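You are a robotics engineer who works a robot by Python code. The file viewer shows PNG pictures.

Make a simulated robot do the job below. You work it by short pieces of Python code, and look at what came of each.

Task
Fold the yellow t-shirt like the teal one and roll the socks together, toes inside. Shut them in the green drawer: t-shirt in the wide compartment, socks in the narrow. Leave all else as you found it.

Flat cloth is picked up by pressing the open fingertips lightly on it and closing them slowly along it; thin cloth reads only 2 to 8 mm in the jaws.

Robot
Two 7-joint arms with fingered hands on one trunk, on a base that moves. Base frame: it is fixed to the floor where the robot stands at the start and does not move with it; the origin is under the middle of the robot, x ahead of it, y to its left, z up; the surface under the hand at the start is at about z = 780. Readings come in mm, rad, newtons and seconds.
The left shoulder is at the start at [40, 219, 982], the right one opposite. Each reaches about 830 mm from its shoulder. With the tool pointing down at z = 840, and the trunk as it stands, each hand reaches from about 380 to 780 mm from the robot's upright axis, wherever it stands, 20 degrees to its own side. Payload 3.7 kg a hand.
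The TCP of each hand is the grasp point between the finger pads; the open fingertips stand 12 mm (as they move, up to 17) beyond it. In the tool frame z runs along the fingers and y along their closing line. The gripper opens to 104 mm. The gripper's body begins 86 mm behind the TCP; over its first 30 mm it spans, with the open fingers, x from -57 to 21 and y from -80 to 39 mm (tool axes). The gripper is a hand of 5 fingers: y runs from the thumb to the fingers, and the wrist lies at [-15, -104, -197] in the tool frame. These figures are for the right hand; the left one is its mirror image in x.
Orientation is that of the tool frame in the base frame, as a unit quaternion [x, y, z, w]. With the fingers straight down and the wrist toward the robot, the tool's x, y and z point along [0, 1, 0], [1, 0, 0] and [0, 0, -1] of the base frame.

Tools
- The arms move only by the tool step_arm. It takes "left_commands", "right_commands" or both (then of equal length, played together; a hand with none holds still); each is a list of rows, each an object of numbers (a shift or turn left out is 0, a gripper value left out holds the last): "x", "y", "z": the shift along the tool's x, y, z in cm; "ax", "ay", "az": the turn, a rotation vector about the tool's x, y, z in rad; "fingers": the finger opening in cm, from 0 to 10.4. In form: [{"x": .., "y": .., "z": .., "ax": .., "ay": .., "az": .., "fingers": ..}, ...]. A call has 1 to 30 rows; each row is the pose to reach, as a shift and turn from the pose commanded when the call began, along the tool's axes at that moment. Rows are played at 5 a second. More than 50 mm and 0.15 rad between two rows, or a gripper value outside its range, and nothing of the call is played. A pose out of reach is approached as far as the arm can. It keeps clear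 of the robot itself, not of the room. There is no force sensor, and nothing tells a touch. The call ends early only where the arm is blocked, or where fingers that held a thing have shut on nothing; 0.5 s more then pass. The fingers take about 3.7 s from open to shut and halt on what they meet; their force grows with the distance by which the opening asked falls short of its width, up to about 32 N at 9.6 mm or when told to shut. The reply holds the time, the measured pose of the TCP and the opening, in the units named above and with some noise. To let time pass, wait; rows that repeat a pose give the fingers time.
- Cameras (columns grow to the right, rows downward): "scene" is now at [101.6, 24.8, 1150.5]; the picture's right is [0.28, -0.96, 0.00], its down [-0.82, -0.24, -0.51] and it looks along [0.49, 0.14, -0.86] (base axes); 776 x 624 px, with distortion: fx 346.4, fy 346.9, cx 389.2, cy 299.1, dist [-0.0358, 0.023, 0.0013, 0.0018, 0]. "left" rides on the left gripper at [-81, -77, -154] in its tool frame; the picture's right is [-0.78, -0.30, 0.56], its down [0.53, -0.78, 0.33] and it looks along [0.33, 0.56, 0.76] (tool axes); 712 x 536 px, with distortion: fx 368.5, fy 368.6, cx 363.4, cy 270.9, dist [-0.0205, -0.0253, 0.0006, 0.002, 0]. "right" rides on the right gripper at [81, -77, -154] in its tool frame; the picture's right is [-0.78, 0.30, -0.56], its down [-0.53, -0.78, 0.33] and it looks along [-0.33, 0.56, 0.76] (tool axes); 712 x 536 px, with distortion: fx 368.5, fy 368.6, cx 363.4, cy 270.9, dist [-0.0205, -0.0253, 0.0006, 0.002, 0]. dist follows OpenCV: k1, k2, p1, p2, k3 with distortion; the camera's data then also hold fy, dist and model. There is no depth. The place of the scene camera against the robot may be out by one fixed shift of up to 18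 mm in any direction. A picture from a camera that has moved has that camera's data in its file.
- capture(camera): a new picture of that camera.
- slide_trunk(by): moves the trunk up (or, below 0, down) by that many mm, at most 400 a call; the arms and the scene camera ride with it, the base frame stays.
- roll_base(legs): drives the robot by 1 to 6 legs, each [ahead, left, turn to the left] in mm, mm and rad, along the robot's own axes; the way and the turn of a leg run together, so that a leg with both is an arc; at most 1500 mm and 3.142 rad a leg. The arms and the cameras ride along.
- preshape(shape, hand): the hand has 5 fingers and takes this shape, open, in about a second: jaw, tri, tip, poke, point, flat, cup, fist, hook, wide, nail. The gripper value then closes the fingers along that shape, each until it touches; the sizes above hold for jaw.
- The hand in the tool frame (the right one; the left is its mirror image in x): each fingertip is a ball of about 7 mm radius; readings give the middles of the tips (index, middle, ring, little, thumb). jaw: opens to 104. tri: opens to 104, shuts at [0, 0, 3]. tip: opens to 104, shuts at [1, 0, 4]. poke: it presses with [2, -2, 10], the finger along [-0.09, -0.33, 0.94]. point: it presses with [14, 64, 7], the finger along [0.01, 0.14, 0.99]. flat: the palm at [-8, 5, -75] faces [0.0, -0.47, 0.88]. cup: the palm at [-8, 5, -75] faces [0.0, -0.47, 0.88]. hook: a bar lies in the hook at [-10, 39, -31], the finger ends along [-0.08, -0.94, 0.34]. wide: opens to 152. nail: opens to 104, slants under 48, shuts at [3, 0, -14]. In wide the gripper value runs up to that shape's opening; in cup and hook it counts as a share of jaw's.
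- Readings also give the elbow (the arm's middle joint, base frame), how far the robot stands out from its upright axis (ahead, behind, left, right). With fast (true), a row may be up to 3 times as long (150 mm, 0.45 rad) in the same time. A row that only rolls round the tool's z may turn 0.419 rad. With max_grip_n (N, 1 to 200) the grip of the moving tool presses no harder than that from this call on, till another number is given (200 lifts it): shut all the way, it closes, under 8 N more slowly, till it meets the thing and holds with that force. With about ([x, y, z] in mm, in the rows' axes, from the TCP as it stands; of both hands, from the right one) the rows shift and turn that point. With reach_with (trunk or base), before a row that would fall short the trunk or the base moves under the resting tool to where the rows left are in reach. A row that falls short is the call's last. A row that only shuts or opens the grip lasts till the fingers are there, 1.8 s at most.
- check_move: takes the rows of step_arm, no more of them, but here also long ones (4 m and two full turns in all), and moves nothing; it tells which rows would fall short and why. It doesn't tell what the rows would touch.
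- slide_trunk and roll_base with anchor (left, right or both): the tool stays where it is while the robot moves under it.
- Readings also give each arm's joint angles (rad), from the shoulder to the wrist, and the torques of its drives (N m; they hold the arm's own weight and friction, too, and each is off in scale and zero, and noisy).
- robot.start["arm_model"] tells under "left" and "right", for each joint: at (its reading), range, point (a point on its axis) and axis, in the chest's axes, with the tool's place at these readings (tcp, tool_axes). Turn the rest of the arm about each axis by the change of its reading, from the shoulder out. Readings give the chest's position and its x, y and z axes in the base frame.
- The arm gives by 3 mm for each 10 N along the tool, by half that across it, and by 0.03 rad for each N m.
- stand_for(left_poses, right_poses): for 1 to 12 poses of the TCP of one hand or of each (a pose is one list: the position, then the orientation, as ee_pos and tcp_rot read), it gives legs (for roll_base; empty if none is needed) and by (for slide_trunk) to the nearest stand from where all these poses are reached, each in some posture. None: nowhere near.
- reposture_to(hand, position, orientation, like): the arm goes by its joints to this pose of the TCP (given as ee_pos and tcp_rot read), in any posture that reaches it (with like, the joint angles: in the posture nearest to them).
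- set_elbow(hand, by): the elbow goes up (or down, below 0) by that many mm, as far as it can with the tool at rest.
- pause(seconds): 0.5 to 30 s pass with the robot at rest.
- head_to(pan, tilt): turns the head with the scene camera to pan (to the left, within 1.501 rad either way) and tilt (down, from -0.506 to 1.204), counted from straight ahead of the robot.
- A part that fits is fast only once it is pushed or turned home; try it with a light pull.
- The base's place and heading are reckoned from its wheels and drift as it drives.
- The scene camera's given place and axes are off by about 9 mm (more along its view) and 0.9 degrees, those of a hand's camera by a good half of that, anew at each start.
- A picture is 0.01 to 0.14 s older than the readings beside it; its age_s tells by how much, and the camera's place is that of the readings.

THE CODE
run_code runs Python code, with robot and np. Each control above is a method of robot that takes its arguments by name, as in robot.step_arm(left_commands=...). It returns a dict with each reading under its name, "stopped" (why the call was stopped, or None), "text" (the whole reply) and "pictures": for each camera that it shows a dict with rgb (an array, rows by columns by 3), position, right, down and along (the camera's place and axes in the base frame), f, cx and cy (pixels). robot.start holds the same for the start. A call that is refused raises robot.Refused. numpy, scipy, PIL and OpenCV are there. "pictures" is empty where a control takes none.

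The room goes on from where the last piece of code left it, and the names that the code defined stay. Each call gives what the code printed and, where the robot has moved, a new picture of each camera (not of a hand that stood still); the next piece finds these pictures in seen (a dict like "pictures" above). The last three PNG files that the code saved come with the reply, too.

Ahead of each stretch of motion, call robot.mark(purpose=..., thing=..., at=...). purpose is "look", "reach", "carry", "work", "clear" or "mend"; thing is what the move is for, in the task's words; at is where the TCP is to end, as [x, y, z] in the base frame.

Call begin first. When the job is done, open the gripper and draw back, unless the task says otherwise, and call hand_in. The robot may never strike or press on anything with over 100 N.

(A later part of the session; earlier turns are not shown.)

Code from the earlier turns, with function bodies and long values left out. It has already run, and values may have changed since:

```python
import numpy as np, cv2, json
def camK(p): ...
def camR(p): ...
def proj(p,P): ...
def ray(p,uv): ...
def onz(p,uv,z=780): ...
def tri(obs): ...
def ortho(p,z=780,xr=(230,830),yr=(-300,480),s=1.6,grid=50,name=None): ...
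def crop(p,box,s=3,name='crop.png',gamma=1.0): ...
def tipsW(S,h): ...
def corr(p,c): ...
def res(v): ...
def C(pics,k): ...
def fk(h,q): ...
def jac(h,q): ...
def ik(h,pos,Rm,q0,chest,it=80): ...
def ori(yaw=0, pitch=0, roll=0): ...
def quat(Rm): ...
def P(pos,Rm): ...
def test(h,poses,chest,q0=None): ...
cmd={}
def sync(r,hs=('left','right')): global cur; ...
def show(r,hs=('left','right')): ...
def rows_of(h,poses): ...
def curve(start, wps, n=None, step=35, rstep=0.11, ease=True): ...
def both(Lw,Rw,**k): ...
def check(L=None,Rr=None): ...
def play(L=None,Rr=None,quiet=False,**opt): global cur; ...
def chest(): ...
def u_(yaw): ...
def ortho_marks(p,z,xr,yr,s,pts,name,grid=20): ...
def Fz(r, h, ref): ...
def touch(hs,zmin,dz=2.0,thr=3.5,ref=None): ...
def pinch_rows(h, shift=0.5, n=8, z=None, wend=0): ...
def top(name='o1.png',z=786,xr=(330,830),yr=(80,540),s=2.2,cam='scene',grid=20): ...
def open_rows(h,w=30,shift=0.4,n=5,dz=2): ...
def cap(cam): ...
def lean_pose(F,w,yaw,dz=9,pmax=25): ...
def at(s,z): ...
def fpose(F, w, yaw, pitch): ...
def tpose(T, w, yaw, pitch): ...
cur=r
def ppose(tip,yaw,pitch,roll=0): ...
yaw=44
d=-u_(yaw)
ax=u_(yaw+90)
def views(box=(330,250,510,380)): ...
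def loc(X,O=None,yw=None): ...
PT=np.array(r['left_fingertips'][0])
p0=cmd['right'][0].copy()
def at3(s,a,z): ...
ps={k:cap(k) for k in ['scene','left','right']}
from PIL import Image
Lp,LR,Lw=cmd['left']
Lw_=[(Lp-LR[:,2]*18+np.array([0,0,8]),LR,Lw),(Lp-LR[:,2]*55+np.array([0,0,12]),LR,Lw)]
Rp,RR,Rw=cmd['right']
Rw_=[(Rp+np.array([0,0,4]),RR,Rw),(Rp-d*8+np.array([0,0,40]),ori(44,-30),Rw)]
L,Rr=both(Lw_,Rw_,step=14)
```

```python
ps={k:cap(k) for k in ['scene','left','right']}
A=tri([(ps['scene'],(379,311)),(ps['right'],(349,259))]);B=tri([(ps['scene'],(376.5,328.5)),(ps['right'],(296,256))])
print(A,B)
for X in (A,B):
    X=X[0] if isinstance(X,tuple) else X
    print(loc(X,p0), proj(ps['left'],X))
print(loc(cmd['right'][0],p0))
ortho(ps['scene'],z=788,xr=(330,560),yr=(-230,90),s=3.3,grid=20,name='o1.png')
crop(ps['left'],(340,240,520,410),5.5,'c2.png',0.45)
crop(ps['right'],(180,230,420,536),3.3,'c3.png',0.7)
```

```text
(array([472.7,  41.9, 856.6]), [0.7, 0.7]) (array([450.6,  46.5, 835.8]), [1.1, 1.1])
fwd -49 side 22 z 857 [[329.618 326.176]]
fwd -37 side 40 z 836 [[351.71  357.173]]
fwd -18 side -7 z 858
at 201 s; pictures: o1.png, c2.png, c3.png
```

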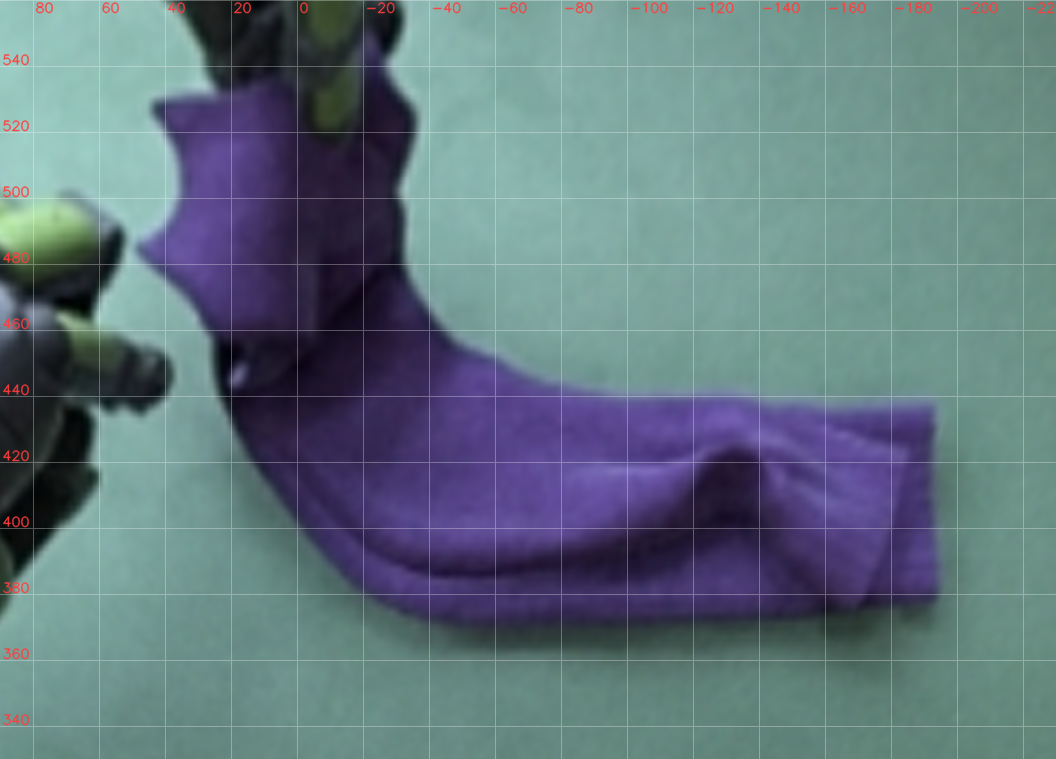

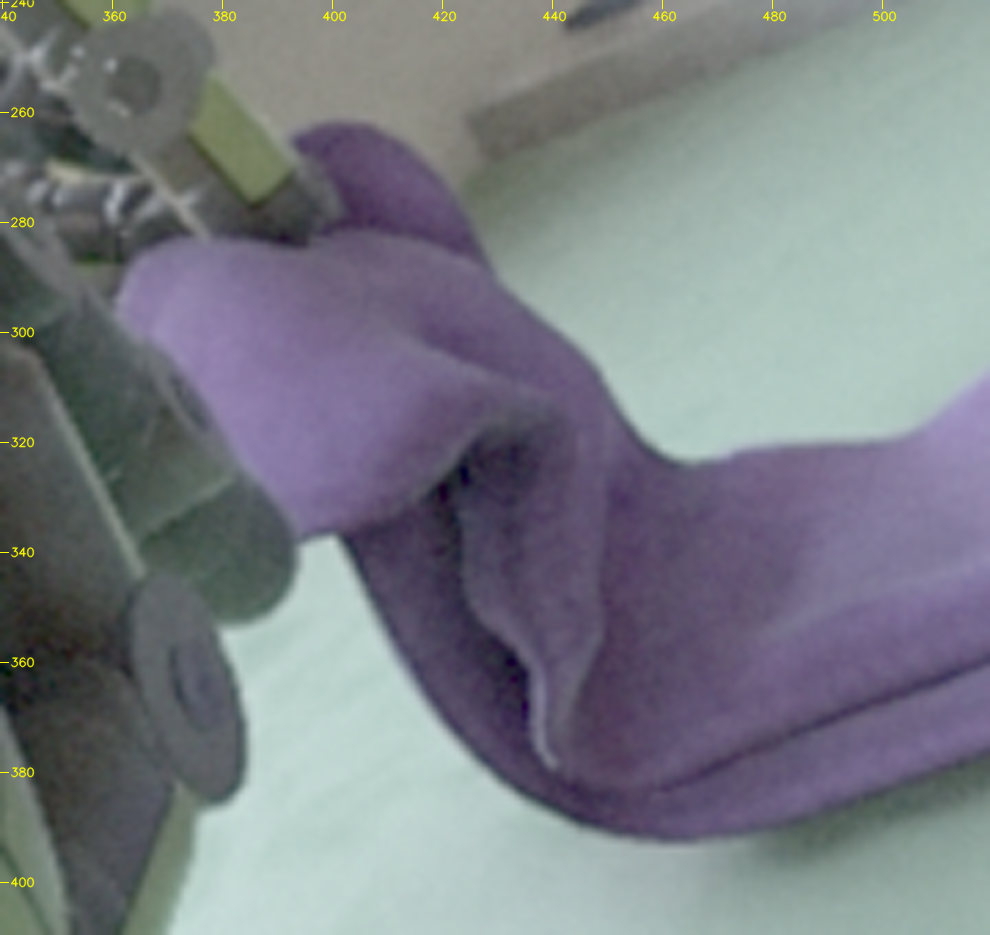

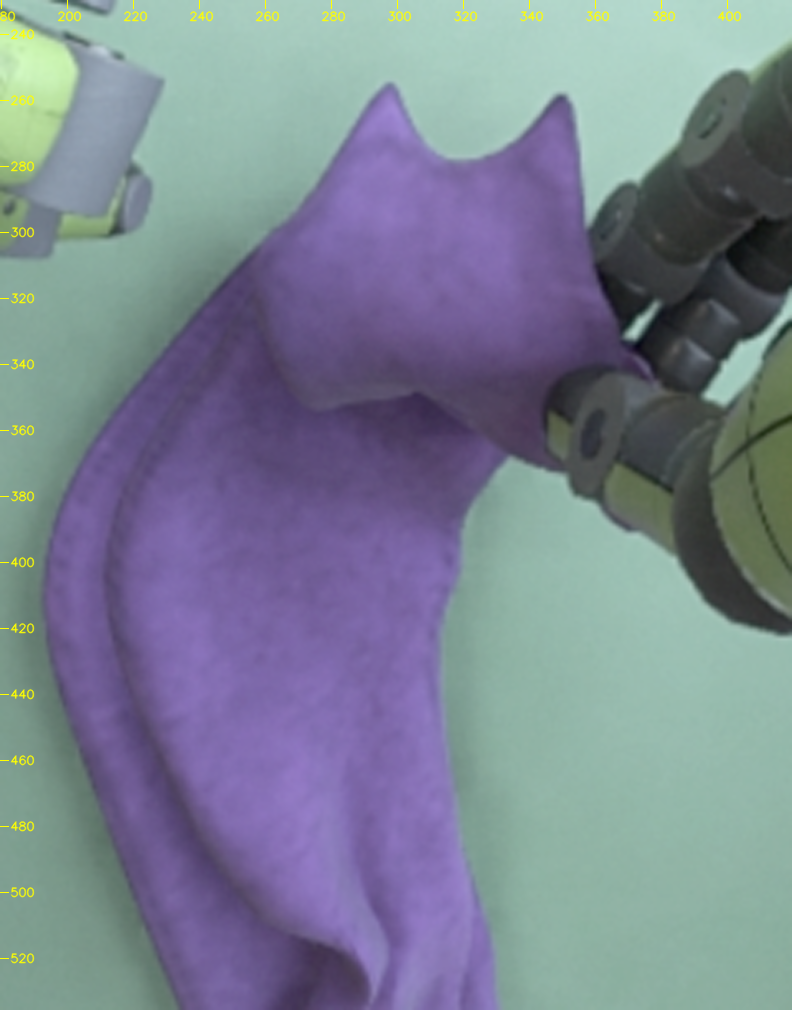

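```python
Rf=tpose(at3(-57,-14,805),0,55,44)
Rw_=[(at3(-38,-10,846),ori(48,5),0),Rf]
Lw_=[ppose(at3(-45,75,838),-30,51)]
L,Rr=both(Lw_,Rw_,step=20,rstep=0.125)
print(len(L),Rf[0],Lw_[0][0])
if check(L,Rr).startswith('every'):
    robot.mark(purpose='work',thing='socks',at=Rf[0].round().tolist())
    r=play(L,Rr)
    print(r['right_elbow'])
    views((330,240,510,370))
```

```text
13 [505.006  24.451 812.224] [431.693  80.704 839.733]
every row is in reach
left fingertips at the last pose, as now bent (base frame): [[434.0, 79.0, 838.0], [403.0, 109.0, 866.0], [404.0, 128.0, 869.0], [405.0, 141.0, 872.0], [400.0, 94.0, 863.0]]
right fingertips at the last pose, as now bent (base frame): [[507.0, 37.0, 815.0], [519.0, 25.0, 815.0], [530.0, 11.0, 814.0], [538.0, -3.0, 824.0], [504.0, 23.0, 807.0]]
t 203.8 stopped None base [-10.9, 17.8, 0.003] chest [-13.7, 21.3, 1140.4]
left [433.3, 82.0, 839.5] err [ 1.6  1.3 -0.2] rerr [ 0.004  0.004 -0.004] w 0.0 q [0.01, 0.61, -0.67, 2.08, -0.65, -0.31, 1.12]
    tau [5.94, 3.64, 4.9, 6.67, -0.26, 0.54, 0.14] tips [[-1.9, 0.9, 2.9], [9.1, -4.8, -47.3], [24.8, -6.7, -56.8], [-5.7, -3.5, -40.6]]
right [505.6, 25.4, 812.1] err [ 0.6  0.9 -0.1] rerr [ 0.002 -0.002  0.008] w 1.2 q [0.78, 0.66, -1.31, 1.6, 0.5, 0.08, 0.44]
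    tau [11.64, 1.06, 6.33, 4.0, 0.12, 1.16, -0.05] tips [[4.8, 10.1, 4.4], [-10.9, 7.0, 3.0], [-28.5, 2.5, 0.2], [-0.2, -5.2, 2.1]]
[215.1, -375.9, 958.0]
at 204 s; pictures: scene, right, left, c1.png, c2.png, c3.png
```

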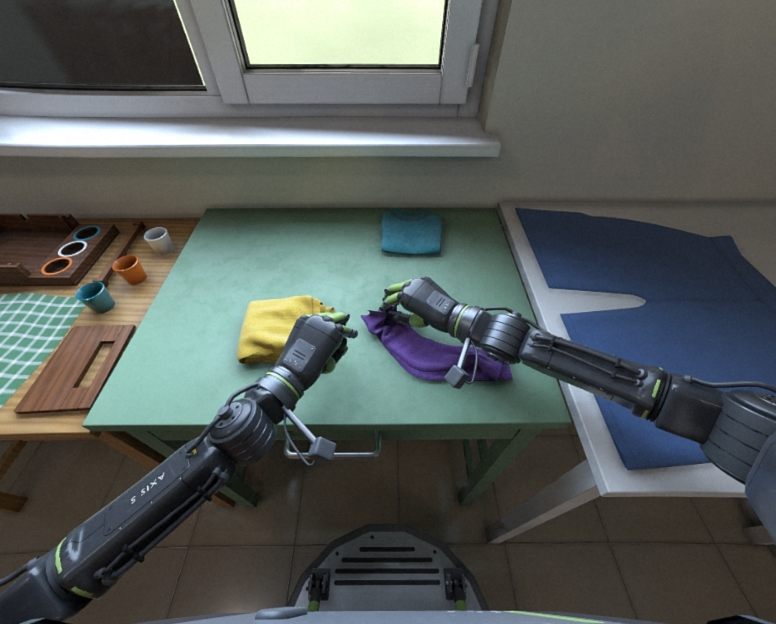

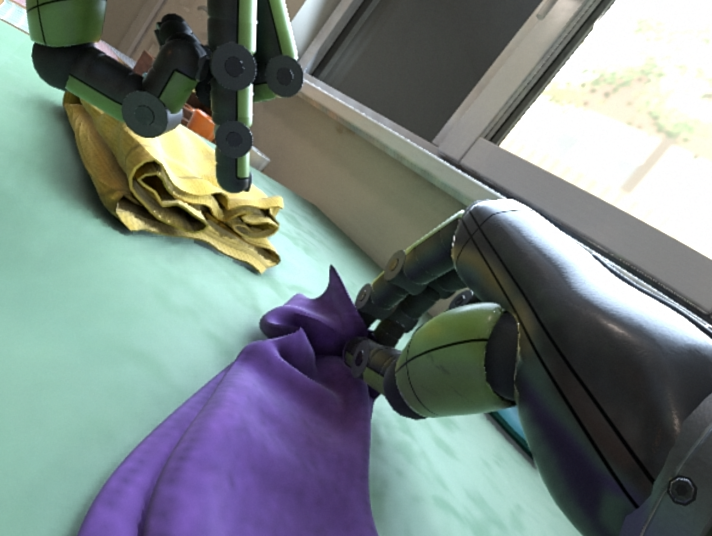

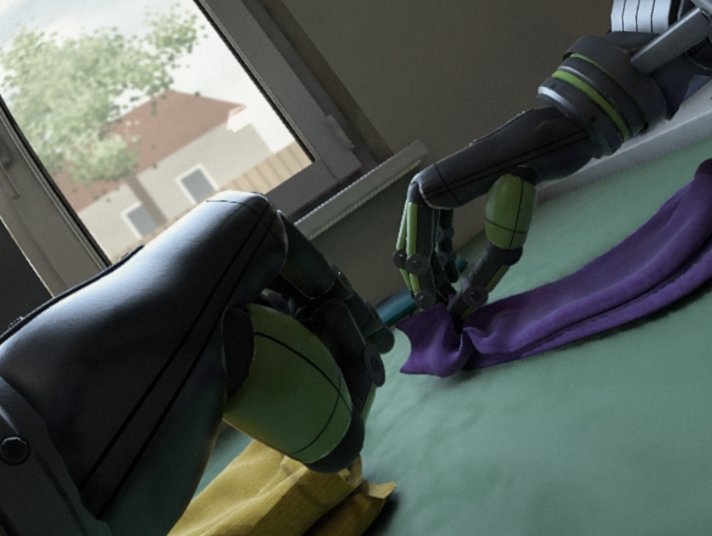

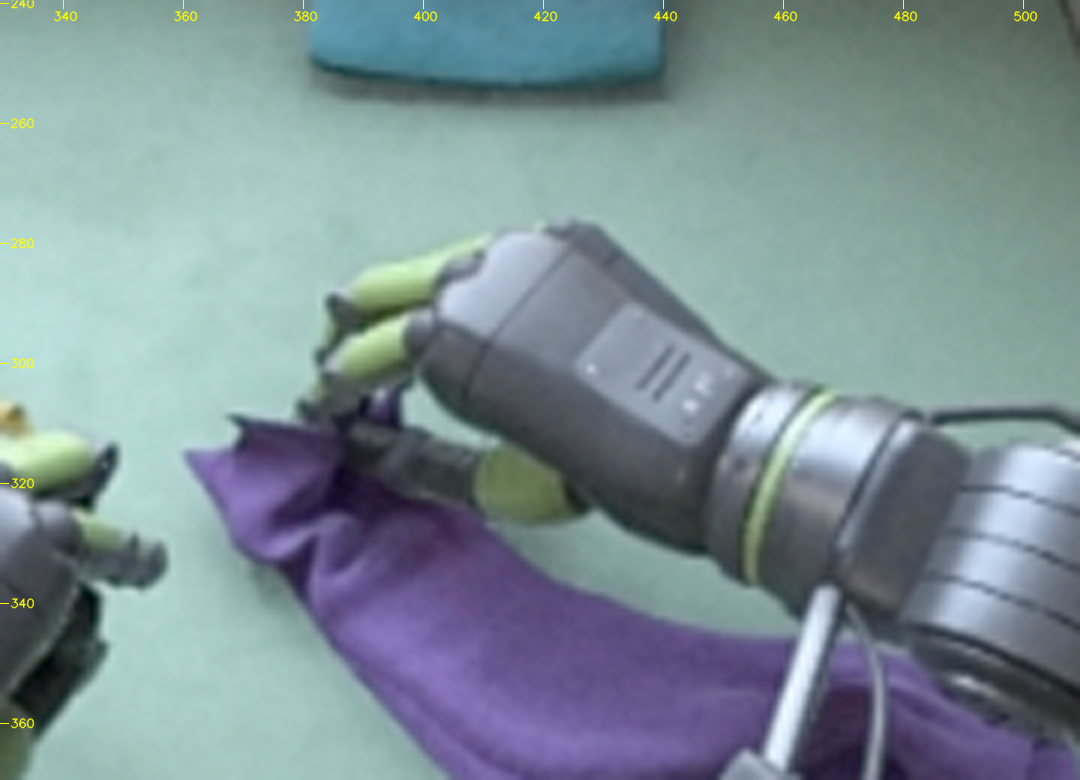

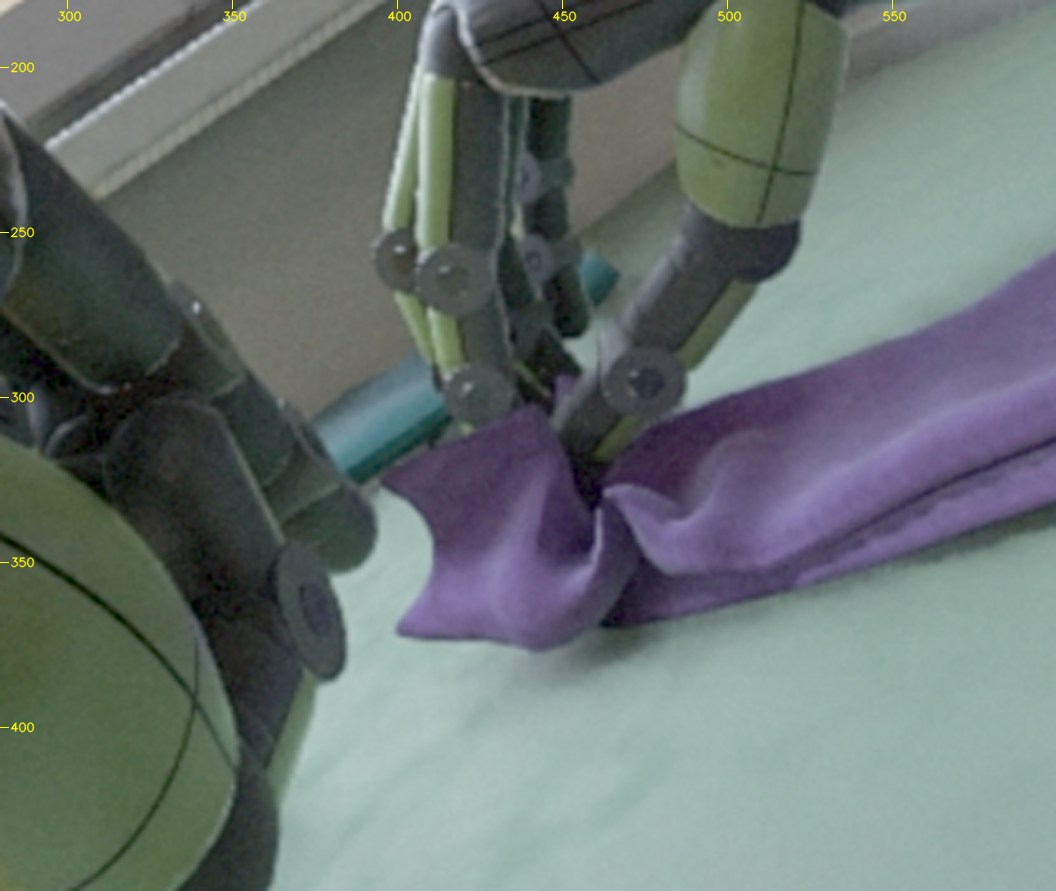

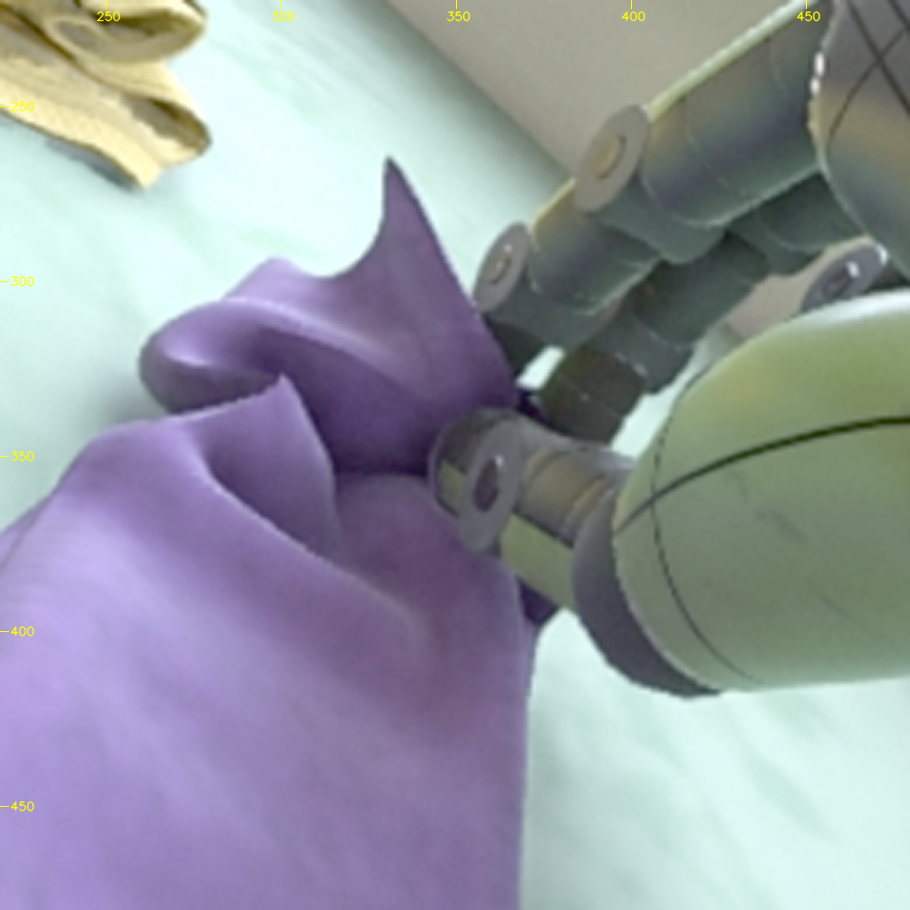

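```python
ps={k:cap(k) for k in ['scene','left','right']}
pts={'A':[('scene',(368,308.5)),('left',(396,325)),('right',(331,265))],
'B':[('scene',(360.5,315)),('left',(400,371)),('right',(297,294))],
'bulge':[('scene',(371,331)),('left',(444,375)),('right',(260,322))],
'pleat':[('scene',(384,325)),('left',(463,328)),('right',(300,327))],
'top':[('scene',(384,312)),('left',(443,303)),('right',(362,328))]}
for k,v in pts.items():
    X,e=tri([(ps[c],uv) for c,uv in v]);print(k,X,e,loc(X,p0))
for T in tipsW(cur,'right'): print(loc(T,p0))
ortho(ps['scene'],z=790,xr=(350,570),yr=(-130,130),s=4,grid=20,name='o1.png')
crop(ps['left'],(380,270,520,400),7,'c2.png',0.45)
crop(ps['right'],(220,240,420,440),4.5,'c3.png',0.6)
```

```text
A [496.   60.4 828.9] [4.0, 5.1, 2.9] fwd -79 side 19 z 829
B [504.5  75.7 799.7] [3.7, 5.0, 2.4] fwd -96 side 24 z 800
bulge [474.4  56.6 789.3] [3.5, 3.4, 2.3] fwd -61 side 31 z 789
pleat [472.5  31.6 806.8] [5.9, 5.6, 3.8] fwd -42 side 14 z 807
top [497.8  26.5 818.7] [6.3, 6.1, 0.4] fwd -57 side -7 z 819
fwd -71 side -6 z 816
fwd -71 side -22 z 815
fwd -69 side -41 z 814
fwd -64 side -55 z 823
fwd -59 side -14 z 807
at 204 s; pictures: o1.png, c2.png, c3.png
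```

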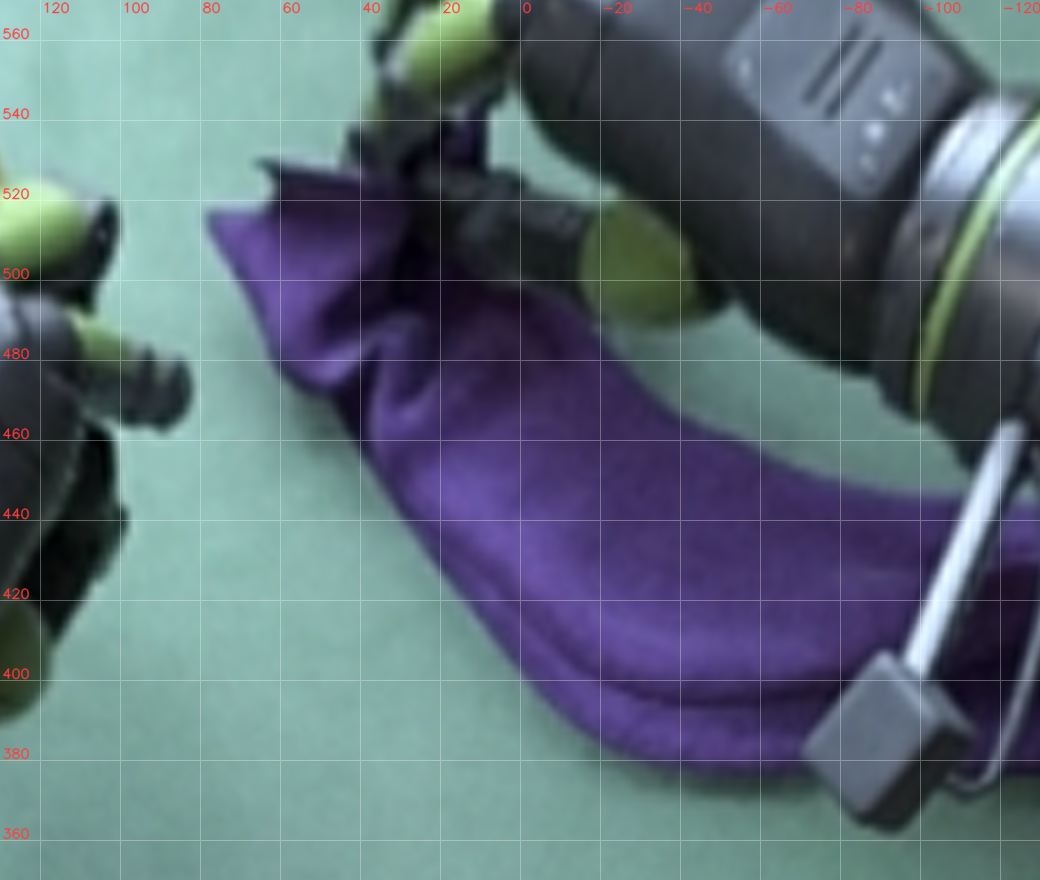

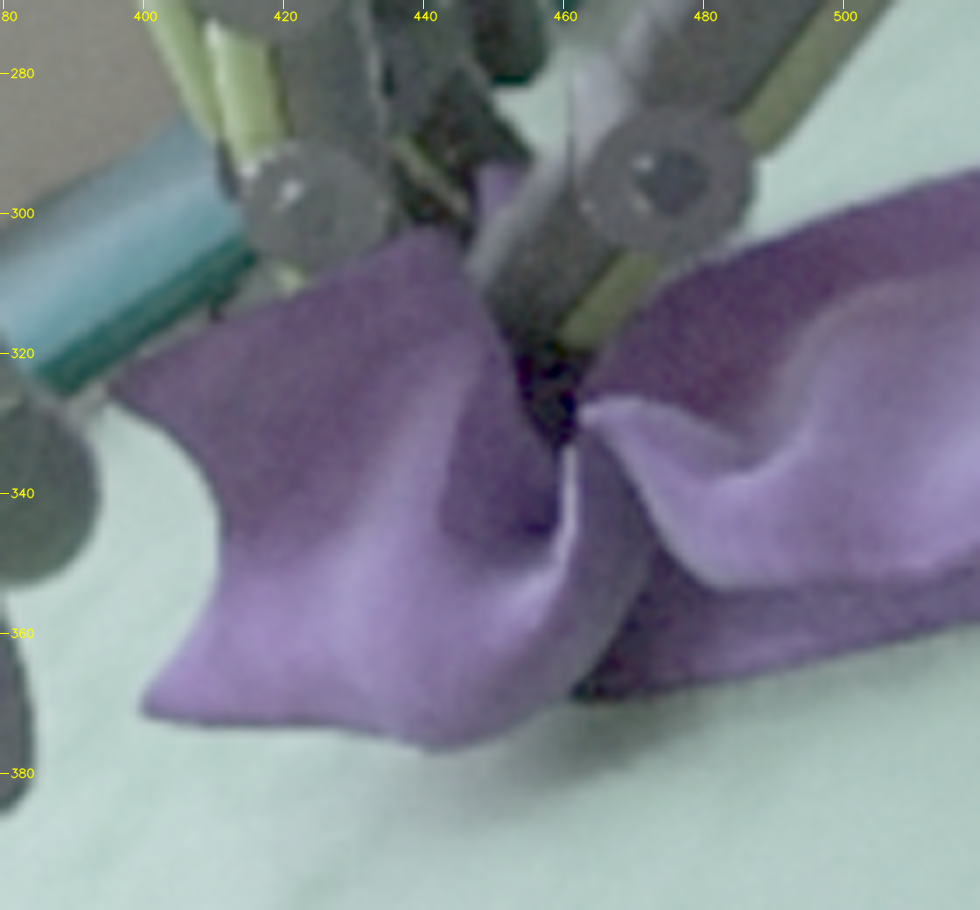

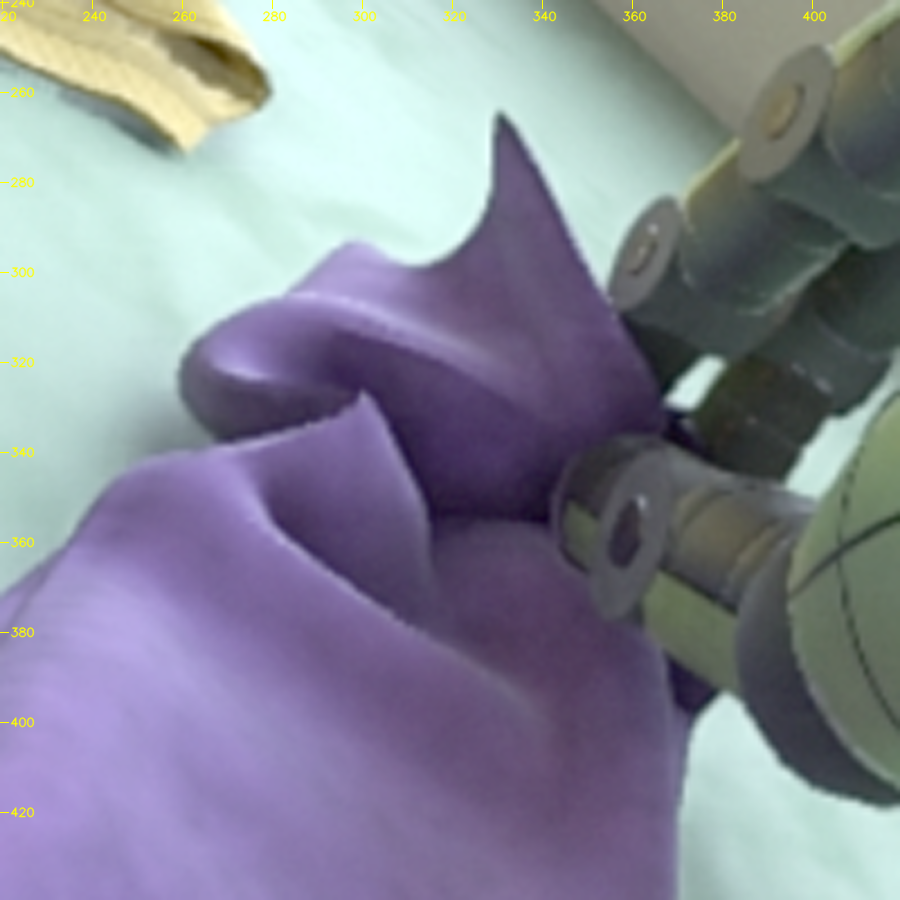

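```python
Lw_=[ppose(at3(-100,56,828),-16,50),ppose(at3(-114,25,802),-15,50),ppose(at3(-86,21,805),-22,50),ppose(at3(-60,19,815),-30,50),ppose(at3(-42,13,817),-35,50)]
L=curve(cmd['left'],Lw_,step=16)
print(len(L))
if check(L,None).startswith('every'):
    robot.mark(purpose='work',thing='socks',at=L[-1][0].round().tolist())
    r=play(L,None)
    views((330,260,480,370))
```

```text
14
every row is in reach
left fingertips at the last pose, as now bent (base frame): [[475.0, 32.0, 817.0], [447.0, 65.0, 846.0], [449.0, 83.0, 849.0], [452.0, 96.0, 852.0], [443.0, 50.0, 843.0]]
t 207.4 stopped None base [-10.9, 17.8, 0.003] chest [-13.4, 21.1, 1140.0]
left [474.3, 35.9, 818.4] err [ 1.4  1.8 -0.4] rerr [0.003 0.001 0.004] w 0.0 q [0.22, 0.51, -0.8, 1.86, -0.59, -0.26, 1.1]
    tau [7.95, 1.16, 5.98, 6.47, -0.26, 0.62, 0.21] tips [[-1.9, 0.9, 2.9], [9.1, -4.8, -47.3], [24.8, -6.7, -56.8], [-5.7, -3.5, -40.6]]
at 207 s; pictures: scene, left, c1.png, c2.png, c3.png
```

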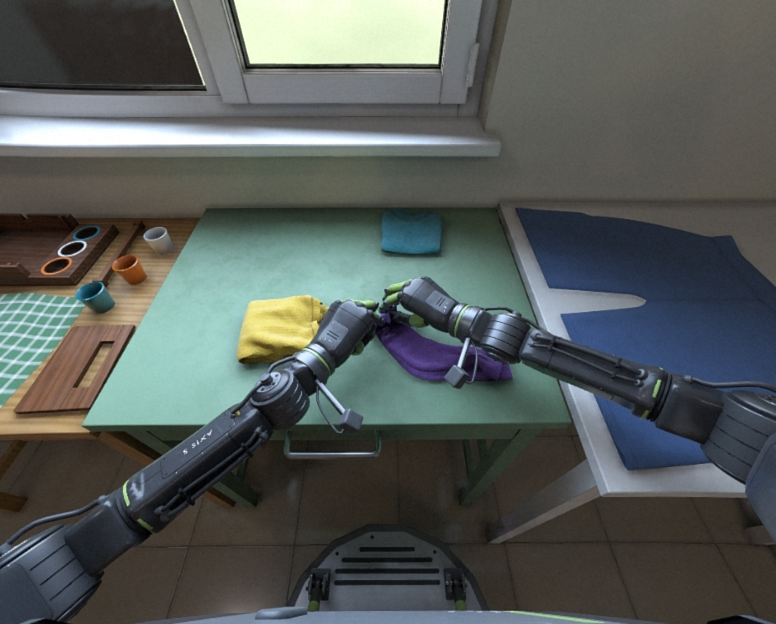

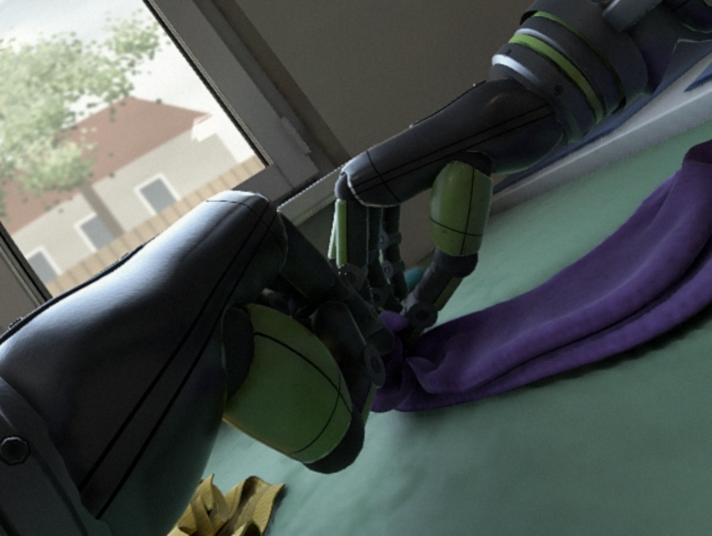

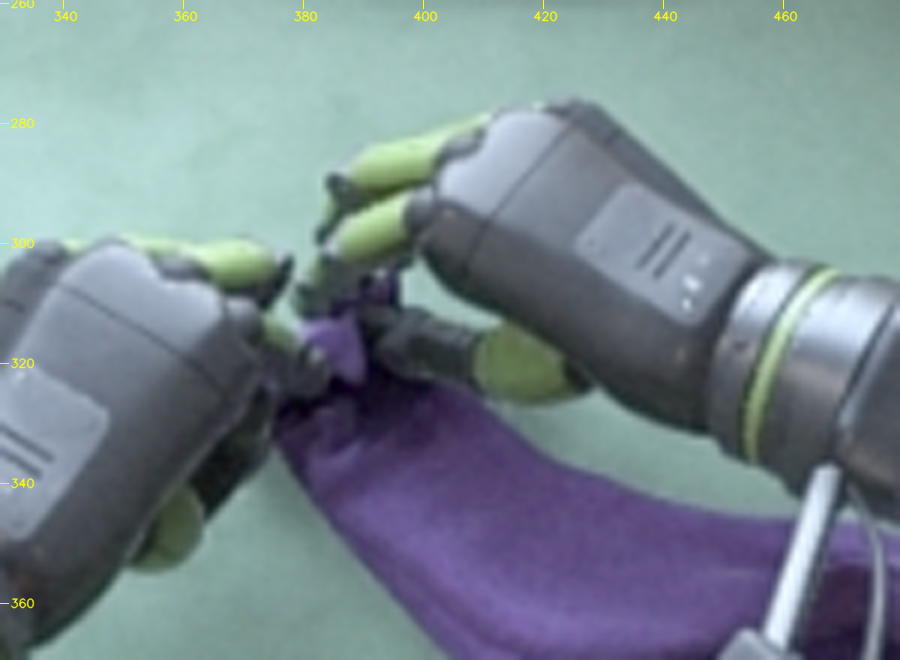

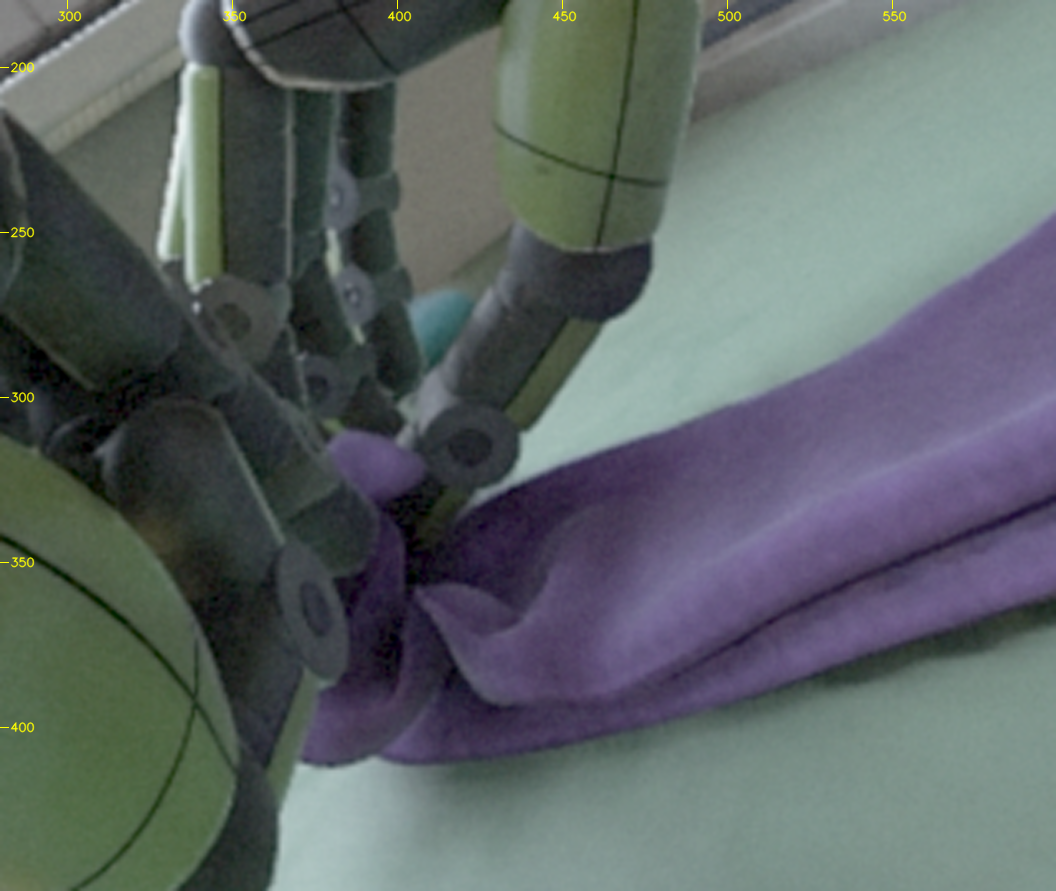

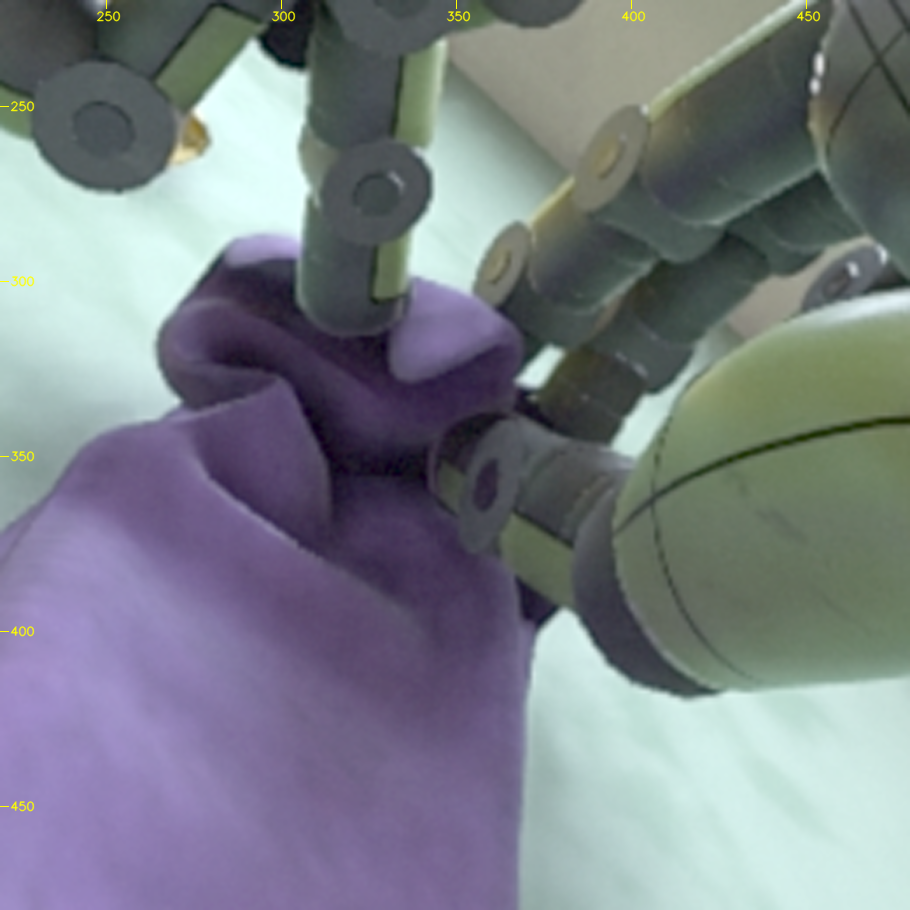

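```python
ps={k:cap(k) for k in ['scene','left','right']}
X,e=tri([(ps['scene'],(389,323)),(ps['left'],(408,322)),(ps['right'],(334,327))]);print('A',X,e,loc(X,p0))
X,e=tri([(ps['left'],(378,408)),(ps['right'],(267,320))]);print('bulge',X,e,loc(X,p0))
X,e=tri([(ps['left'],(407,358)),(ps['right'],(301,329)),(ps['scene'],(386,327))]);print('pleat',X,e,loc(X,p0))
for uv in [(288,288),(284,296),(303,292),(340,300)]:
    print(uv,[loc(onz(ps['right'],uv,z),p0) for z in (795,805,815,822)])
print(loc(tipsW(cur,'left')[0],p0), proj(ps['right'],tipsW(cur,'left')[0]))
print({h:[(np.round(j['range'],2).tolist()) for j in robot.start['arm_model'][h]['joints']] if 'joints' in robot.start['arm_model'][h] else robot.start['arm_model'][h].keys() for h in ('left','right')})
```

```text
A [472.4  20.3 818. ] [3.9, 5.0, 1.6] fwd -34 side 6 z 818
bulge [470.9  53.7 793.7] [1.1, 1.1] fwd -56 side 31 z 794
pleat [470.7  29.6 806.1] [4.4, 3.6, 4.2] fwd -39 side 14 z 806
Traceback (most recent call last):
  File "code91", line 6, in <module>
    print(uv,[loc(onz(ps['right'],uv,z),p0) for z in (795,805,815,822)])
              ~~~^^^^^^^^^^^^^^^^^^^^^^^^^^
  File "code77", line 4, in loc
    v=np.array(X)-O;return 'fwd %.0f side %.0f z %.0f'%(v@-u_(yw),v@u_(yw+90),X[2])
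                                                                              ~^^^
IndexError: index 2 is out of bounds for axis 0 with size 1
at 207 s; pictures: none, as the robot has not moved
```

```python
for uv in [(288,288),(284,296),(303,292),(340,300)]:
    print(uv,[loc(np.ravel(onz(ps['right'],uv,z)),p0) for z in (795,805,815,822)])
print(loc(tipsW(cur,'left')[0],p0), proj(ps['right'],tipsW(cur,'left')[0]))
am=robot.start['arm_model']['right'];print(type(am)); print(str(am)[:1500])
```

```text
(288, 288) ['fwd -114 side 32 z 795', 'fwd -83 side 32 z 805', 'fwd -53 side 32 z 815', 'fwd -31 side 32 z 822']
(284, 296) ['fwd -97 side 31 z 795', 'fwd -69 side 31 z 805', 'fwd -41 side 32 z 815', 'fwd -21 side 32 z 822']
(303, 292) ['fwd -125 side 22 z 795', 'fwd -93 side 24 z 805', 'fwd -61 side 25 z 815', 'fwd -39 side 26 z 822']
(340, 300) ['fwd -164 side -6 z 795', 'fwd -127 side -1 z 805', 'fwd -89 side 5 z 815', 'fwd -63 side 9 z 822']
fwd -45 side 13 z 817 [[323.332 314.124]]
<class 'dict'>
{'at': [1.39015, 0.50999, -1.05575, 1.55753, -2.26614, 1.58528, -2.29685], 'range': [[-1.15192, 2.96706], [-0.40143, 2.56563], [-2.56563, 2.56563], [0.03491, 2.51327], [-2.86234, 2.86234], [-2.00713, 2.00713], [-3.00197, 3.00197]], 'point': [[38.8, -151.8, 0.5], [38.8, -220.3, 0.4], [120.5, -266.7, -14.5], [321.3, -359.9, -41.0], [386.8, -299.3, -6.0], [489.8, -149.5, 75.1], [522.8, -149.4, 31.2]], 'axis': [[0.0, -1.0, -0.0012], [-0.1784, 0.0011, -0.984], [0.8588, -0.488, -0.1563], [-0.0813, -0.4309, 0.8987], [0.5172, 0.7526, 0.4076], [-0.602, 0.6584, -0.4517], [0.6008, 0.0009, -0.7994]], 'slides': [False, False, False, False, False, False, False], 'tcp': [593.9, -134.6, -122.3], 'tool_axes': [[-0.0064, 1.0, -0.0036], [1.0, 0.0063, -0.0013], [-0.0013, -0.0036, -1.0]]}
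at 207 s; pictures: none, as the robot has not moved
```

```python
Lw_=[ppose(at3(-52,20,827),-35,50),ppose(at3(-70,26,823),-33,50),ppose(at3(-63,26,808),-33,50),ppose(at3(-57,25,796),-33,50)]
Rw_=[tpose(at3(-56,-14,800),0,55,44)]
L,Rr=both(Lw_,Rw_,step=11)
print(len(L))
if check(L,Rr).startswith('every'):
    robot.mark(purpose='work',thing='socks',at=L[-1][0].round().tolist())
    ref=cur
    r=play(L,Rr)
    print(Fz(r,'left',ref))
    views((330,260,480,370))
```

```text
8
every row is in reach
left fingertips at the last pose, as now bent (base frame): [[478.0, 51.0, 796.0], [449.0, 83.0, 825.0], [450.0, 101.0, 828.0], [452.0, 114.0, 831.0], [445.0, 68.0, 822.0]]
right fingertips at the last pose, as now bent (base frame): [[505.0, 38.0, 811.0], [518.0, 25.0, 810.0], [529.0, 10.0, 809.0], [536.0, -4.0, 818.0], [503.0, 24.0, 803.0]]
t 209.5 stopped None base [-10.9, 17.8, 0.003] chest [-13.6, 21.0, 1140.0]
left [476.5, 54.9, 797.4] err [ 1.2  1.8 -0.4] rerr [ 0.004  0.005 -0.002] w 0.0 q [0.13, 0.48, -0.7, 1.81, -0.64, -0.17, 1.09]
    tau [7.68, 1.93, 4.5, 6.51, -0.05, 0.47, 0.17] tips [[-1.9, 0.9, 2.9], [9.1, -4.8, -47.3], [24.8, -6.7, -56.8], [-5.7, -3.5, -40.6]]
right [505.0, 24.5, 807.1] err [ 0.7  0.7 -0.1] rerr [ 0.    -0.001  0.006] w 1.2 q [0.77, 0.66, -1.31, 1.59, 0.5, 0.08, 0.43]
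    tau [11.85, 1.47, 6.29, 3.89, 0.11, 1.08, 0.03] tips [[8.1, 9.9, 5.1], [-10.9, 7.0, 3.0], [-28.5, 2.5, 0.2], [0.8, -5.1, 2.1]]
[ 2.1 -0.2  0.4]
at 209 s; pictures: scene, right, left, c1.png, c2.png, c3.png
```

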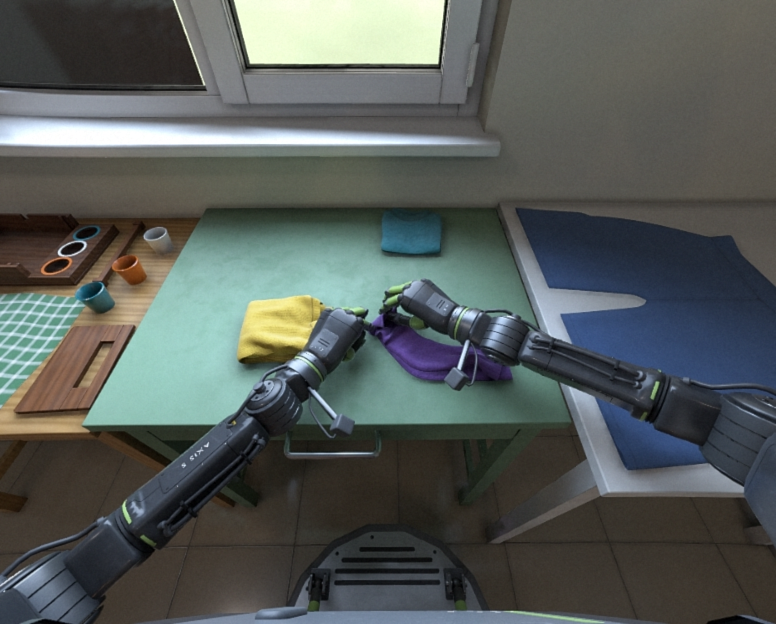

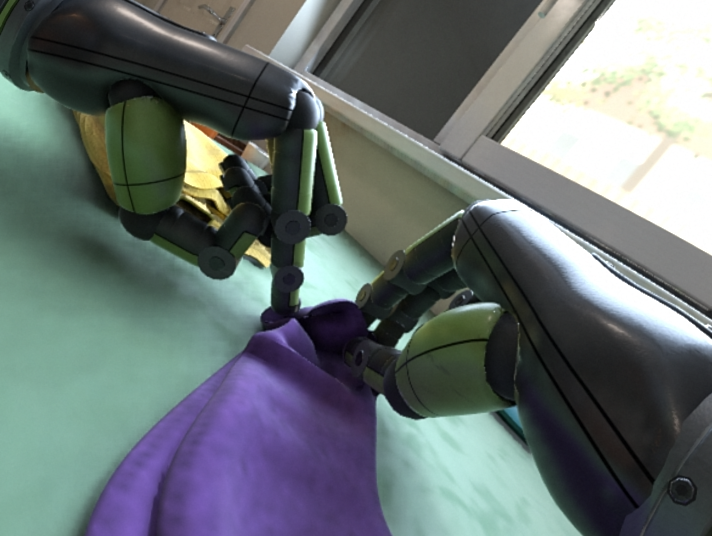

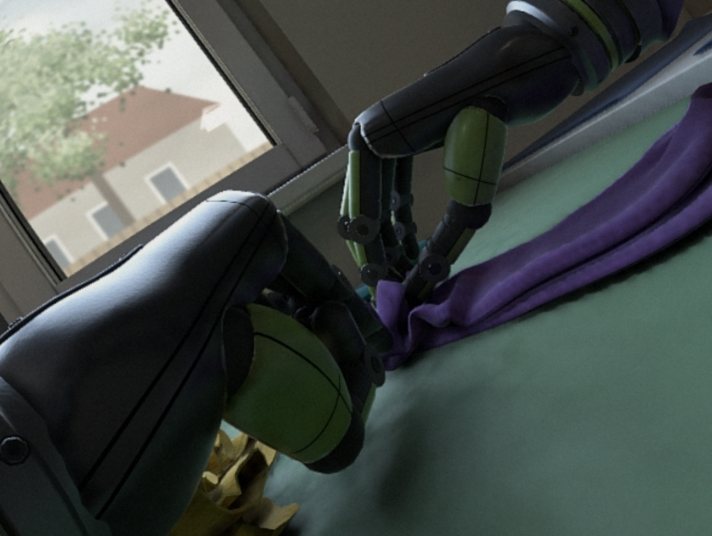

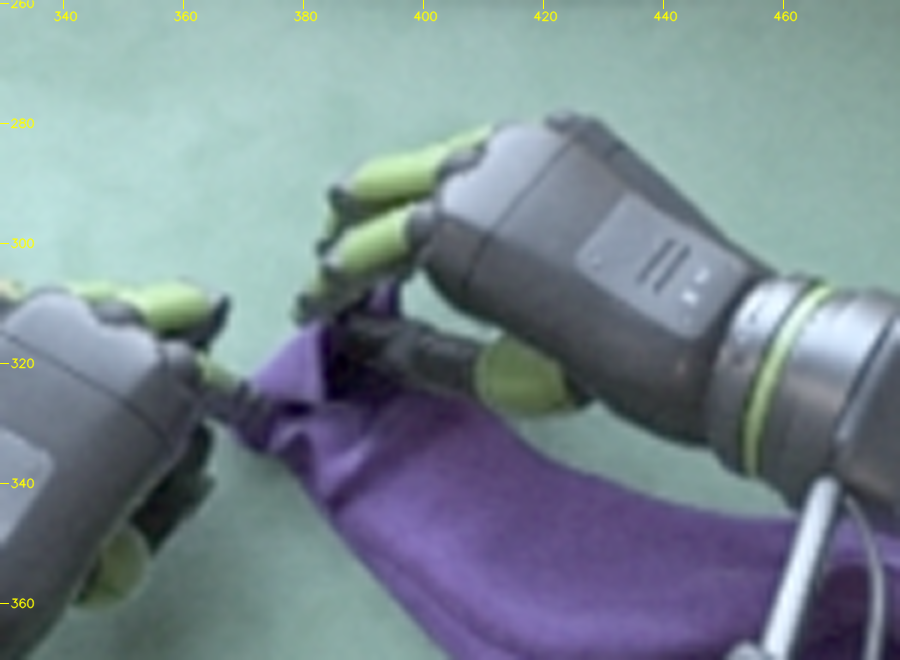

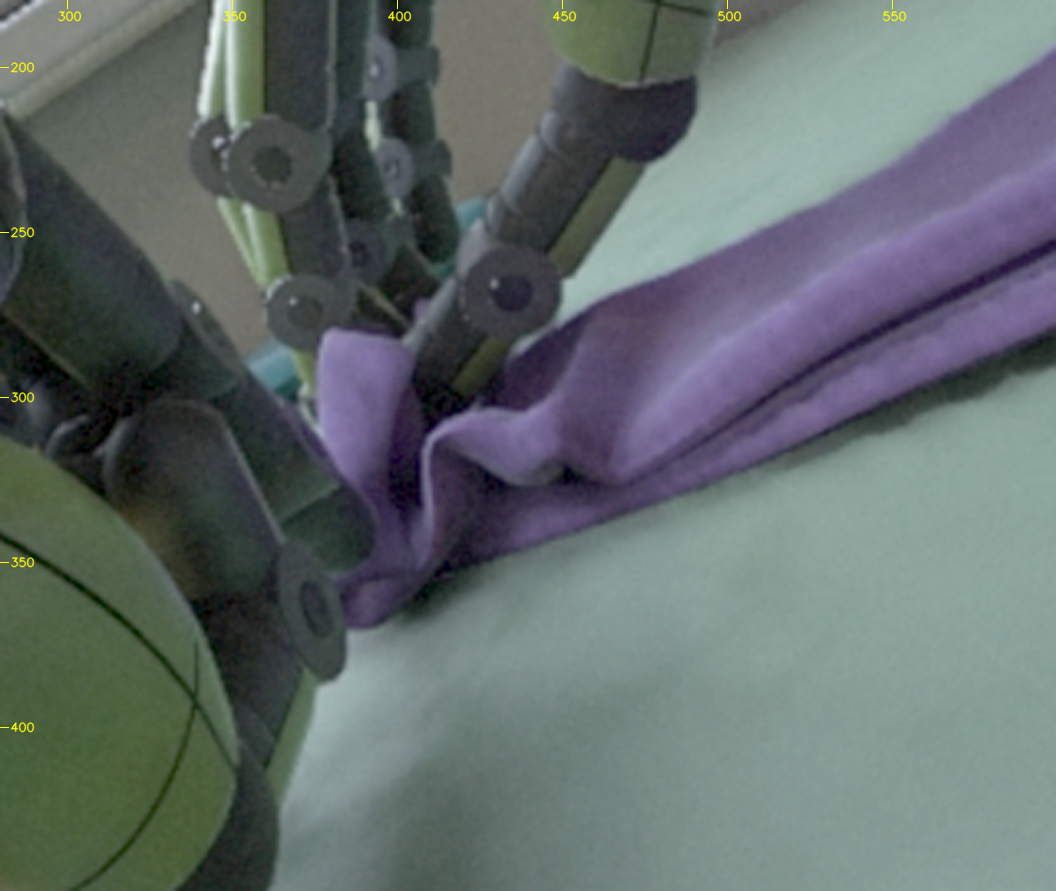

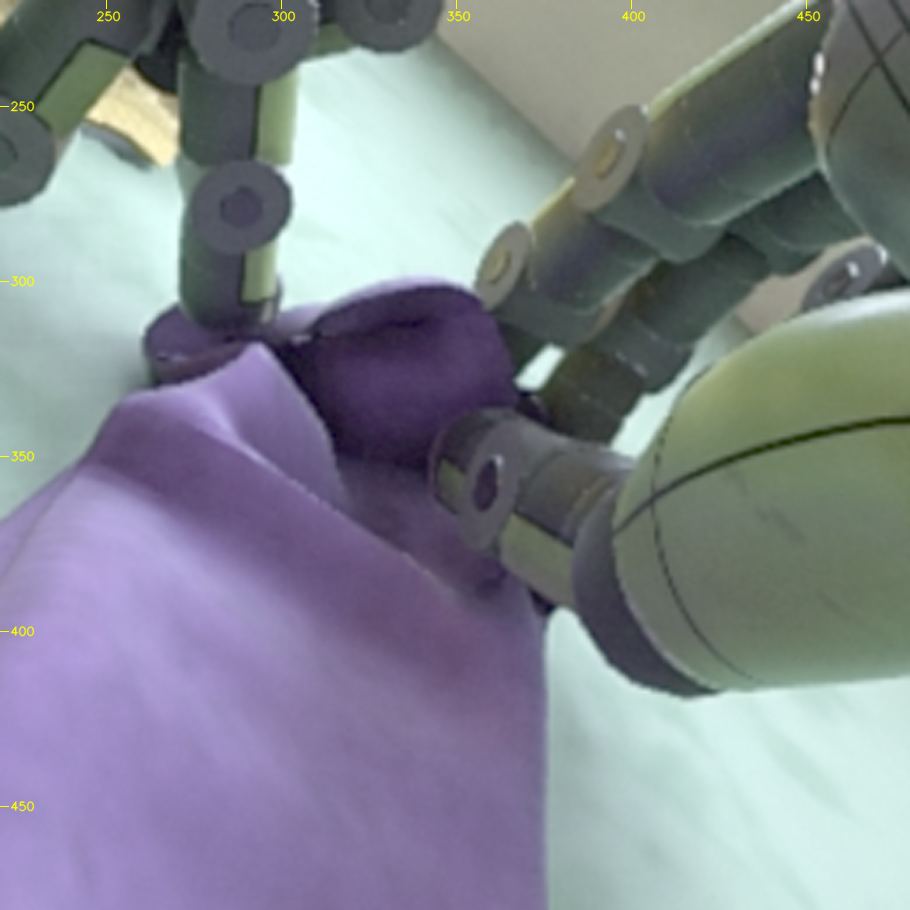

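```python
R1=curve(cmd['right'],[tpose(at3(-55,-14,801),10,55,44),tpose(at3(-52,-15,804),22,55,44)],n=4,ease=False)
R2=curve(R1[-1],[tpose(at3(-44,-18,830),34,53,36),(at3(-58,-18,866),ori(48,-5),46),fpose(at3(-100,-13,828),52,44,-43)],step=25,rstep=0.13)
Rr=R1+R2
print(len(Rr))
if check(None,Rr).startswith('every'):
    robot.mark(purpose='reach',thing='socks',at=Rr[-1][0].round().tolist())
    r=play(None,Rr)
    views((330,260,480,370))
```

```text
19
every row is in reach
right fingertips at the last pose, as now bent (base frame): [[517.0, 46.0, 843.0], [529.0, 33.0, 847.0], [539.0, 20.0, 852.0], [555.0, 16.0, 860.0], [514.0, 36.0, 856.0]]
t 214.7 stopped None base [-10.9, 17.8, 0.003] chest [-12.6, 22.5, 1141.1]
right [519.2, 38.2, 853.9] err [1.3 0.9 0.5] rerr [0.001 0.    0.003] w 51.2 q [1.46, -0.29, -1.68, 0.33, 1.59, -1.55, -0.15]
    tau [16.74, -2.27, 2.02, -0.16, 0.09, 0.03, 0.0] tips [[5.4, 33.2, 5.0], [-10.1, 33.4, 4.2], [-28.3, 33.3, 0.3], [0.4, -33.5, 2.3]]
at 215 s; pictures: scene, right, c1.png, c2.png, c3.png
```

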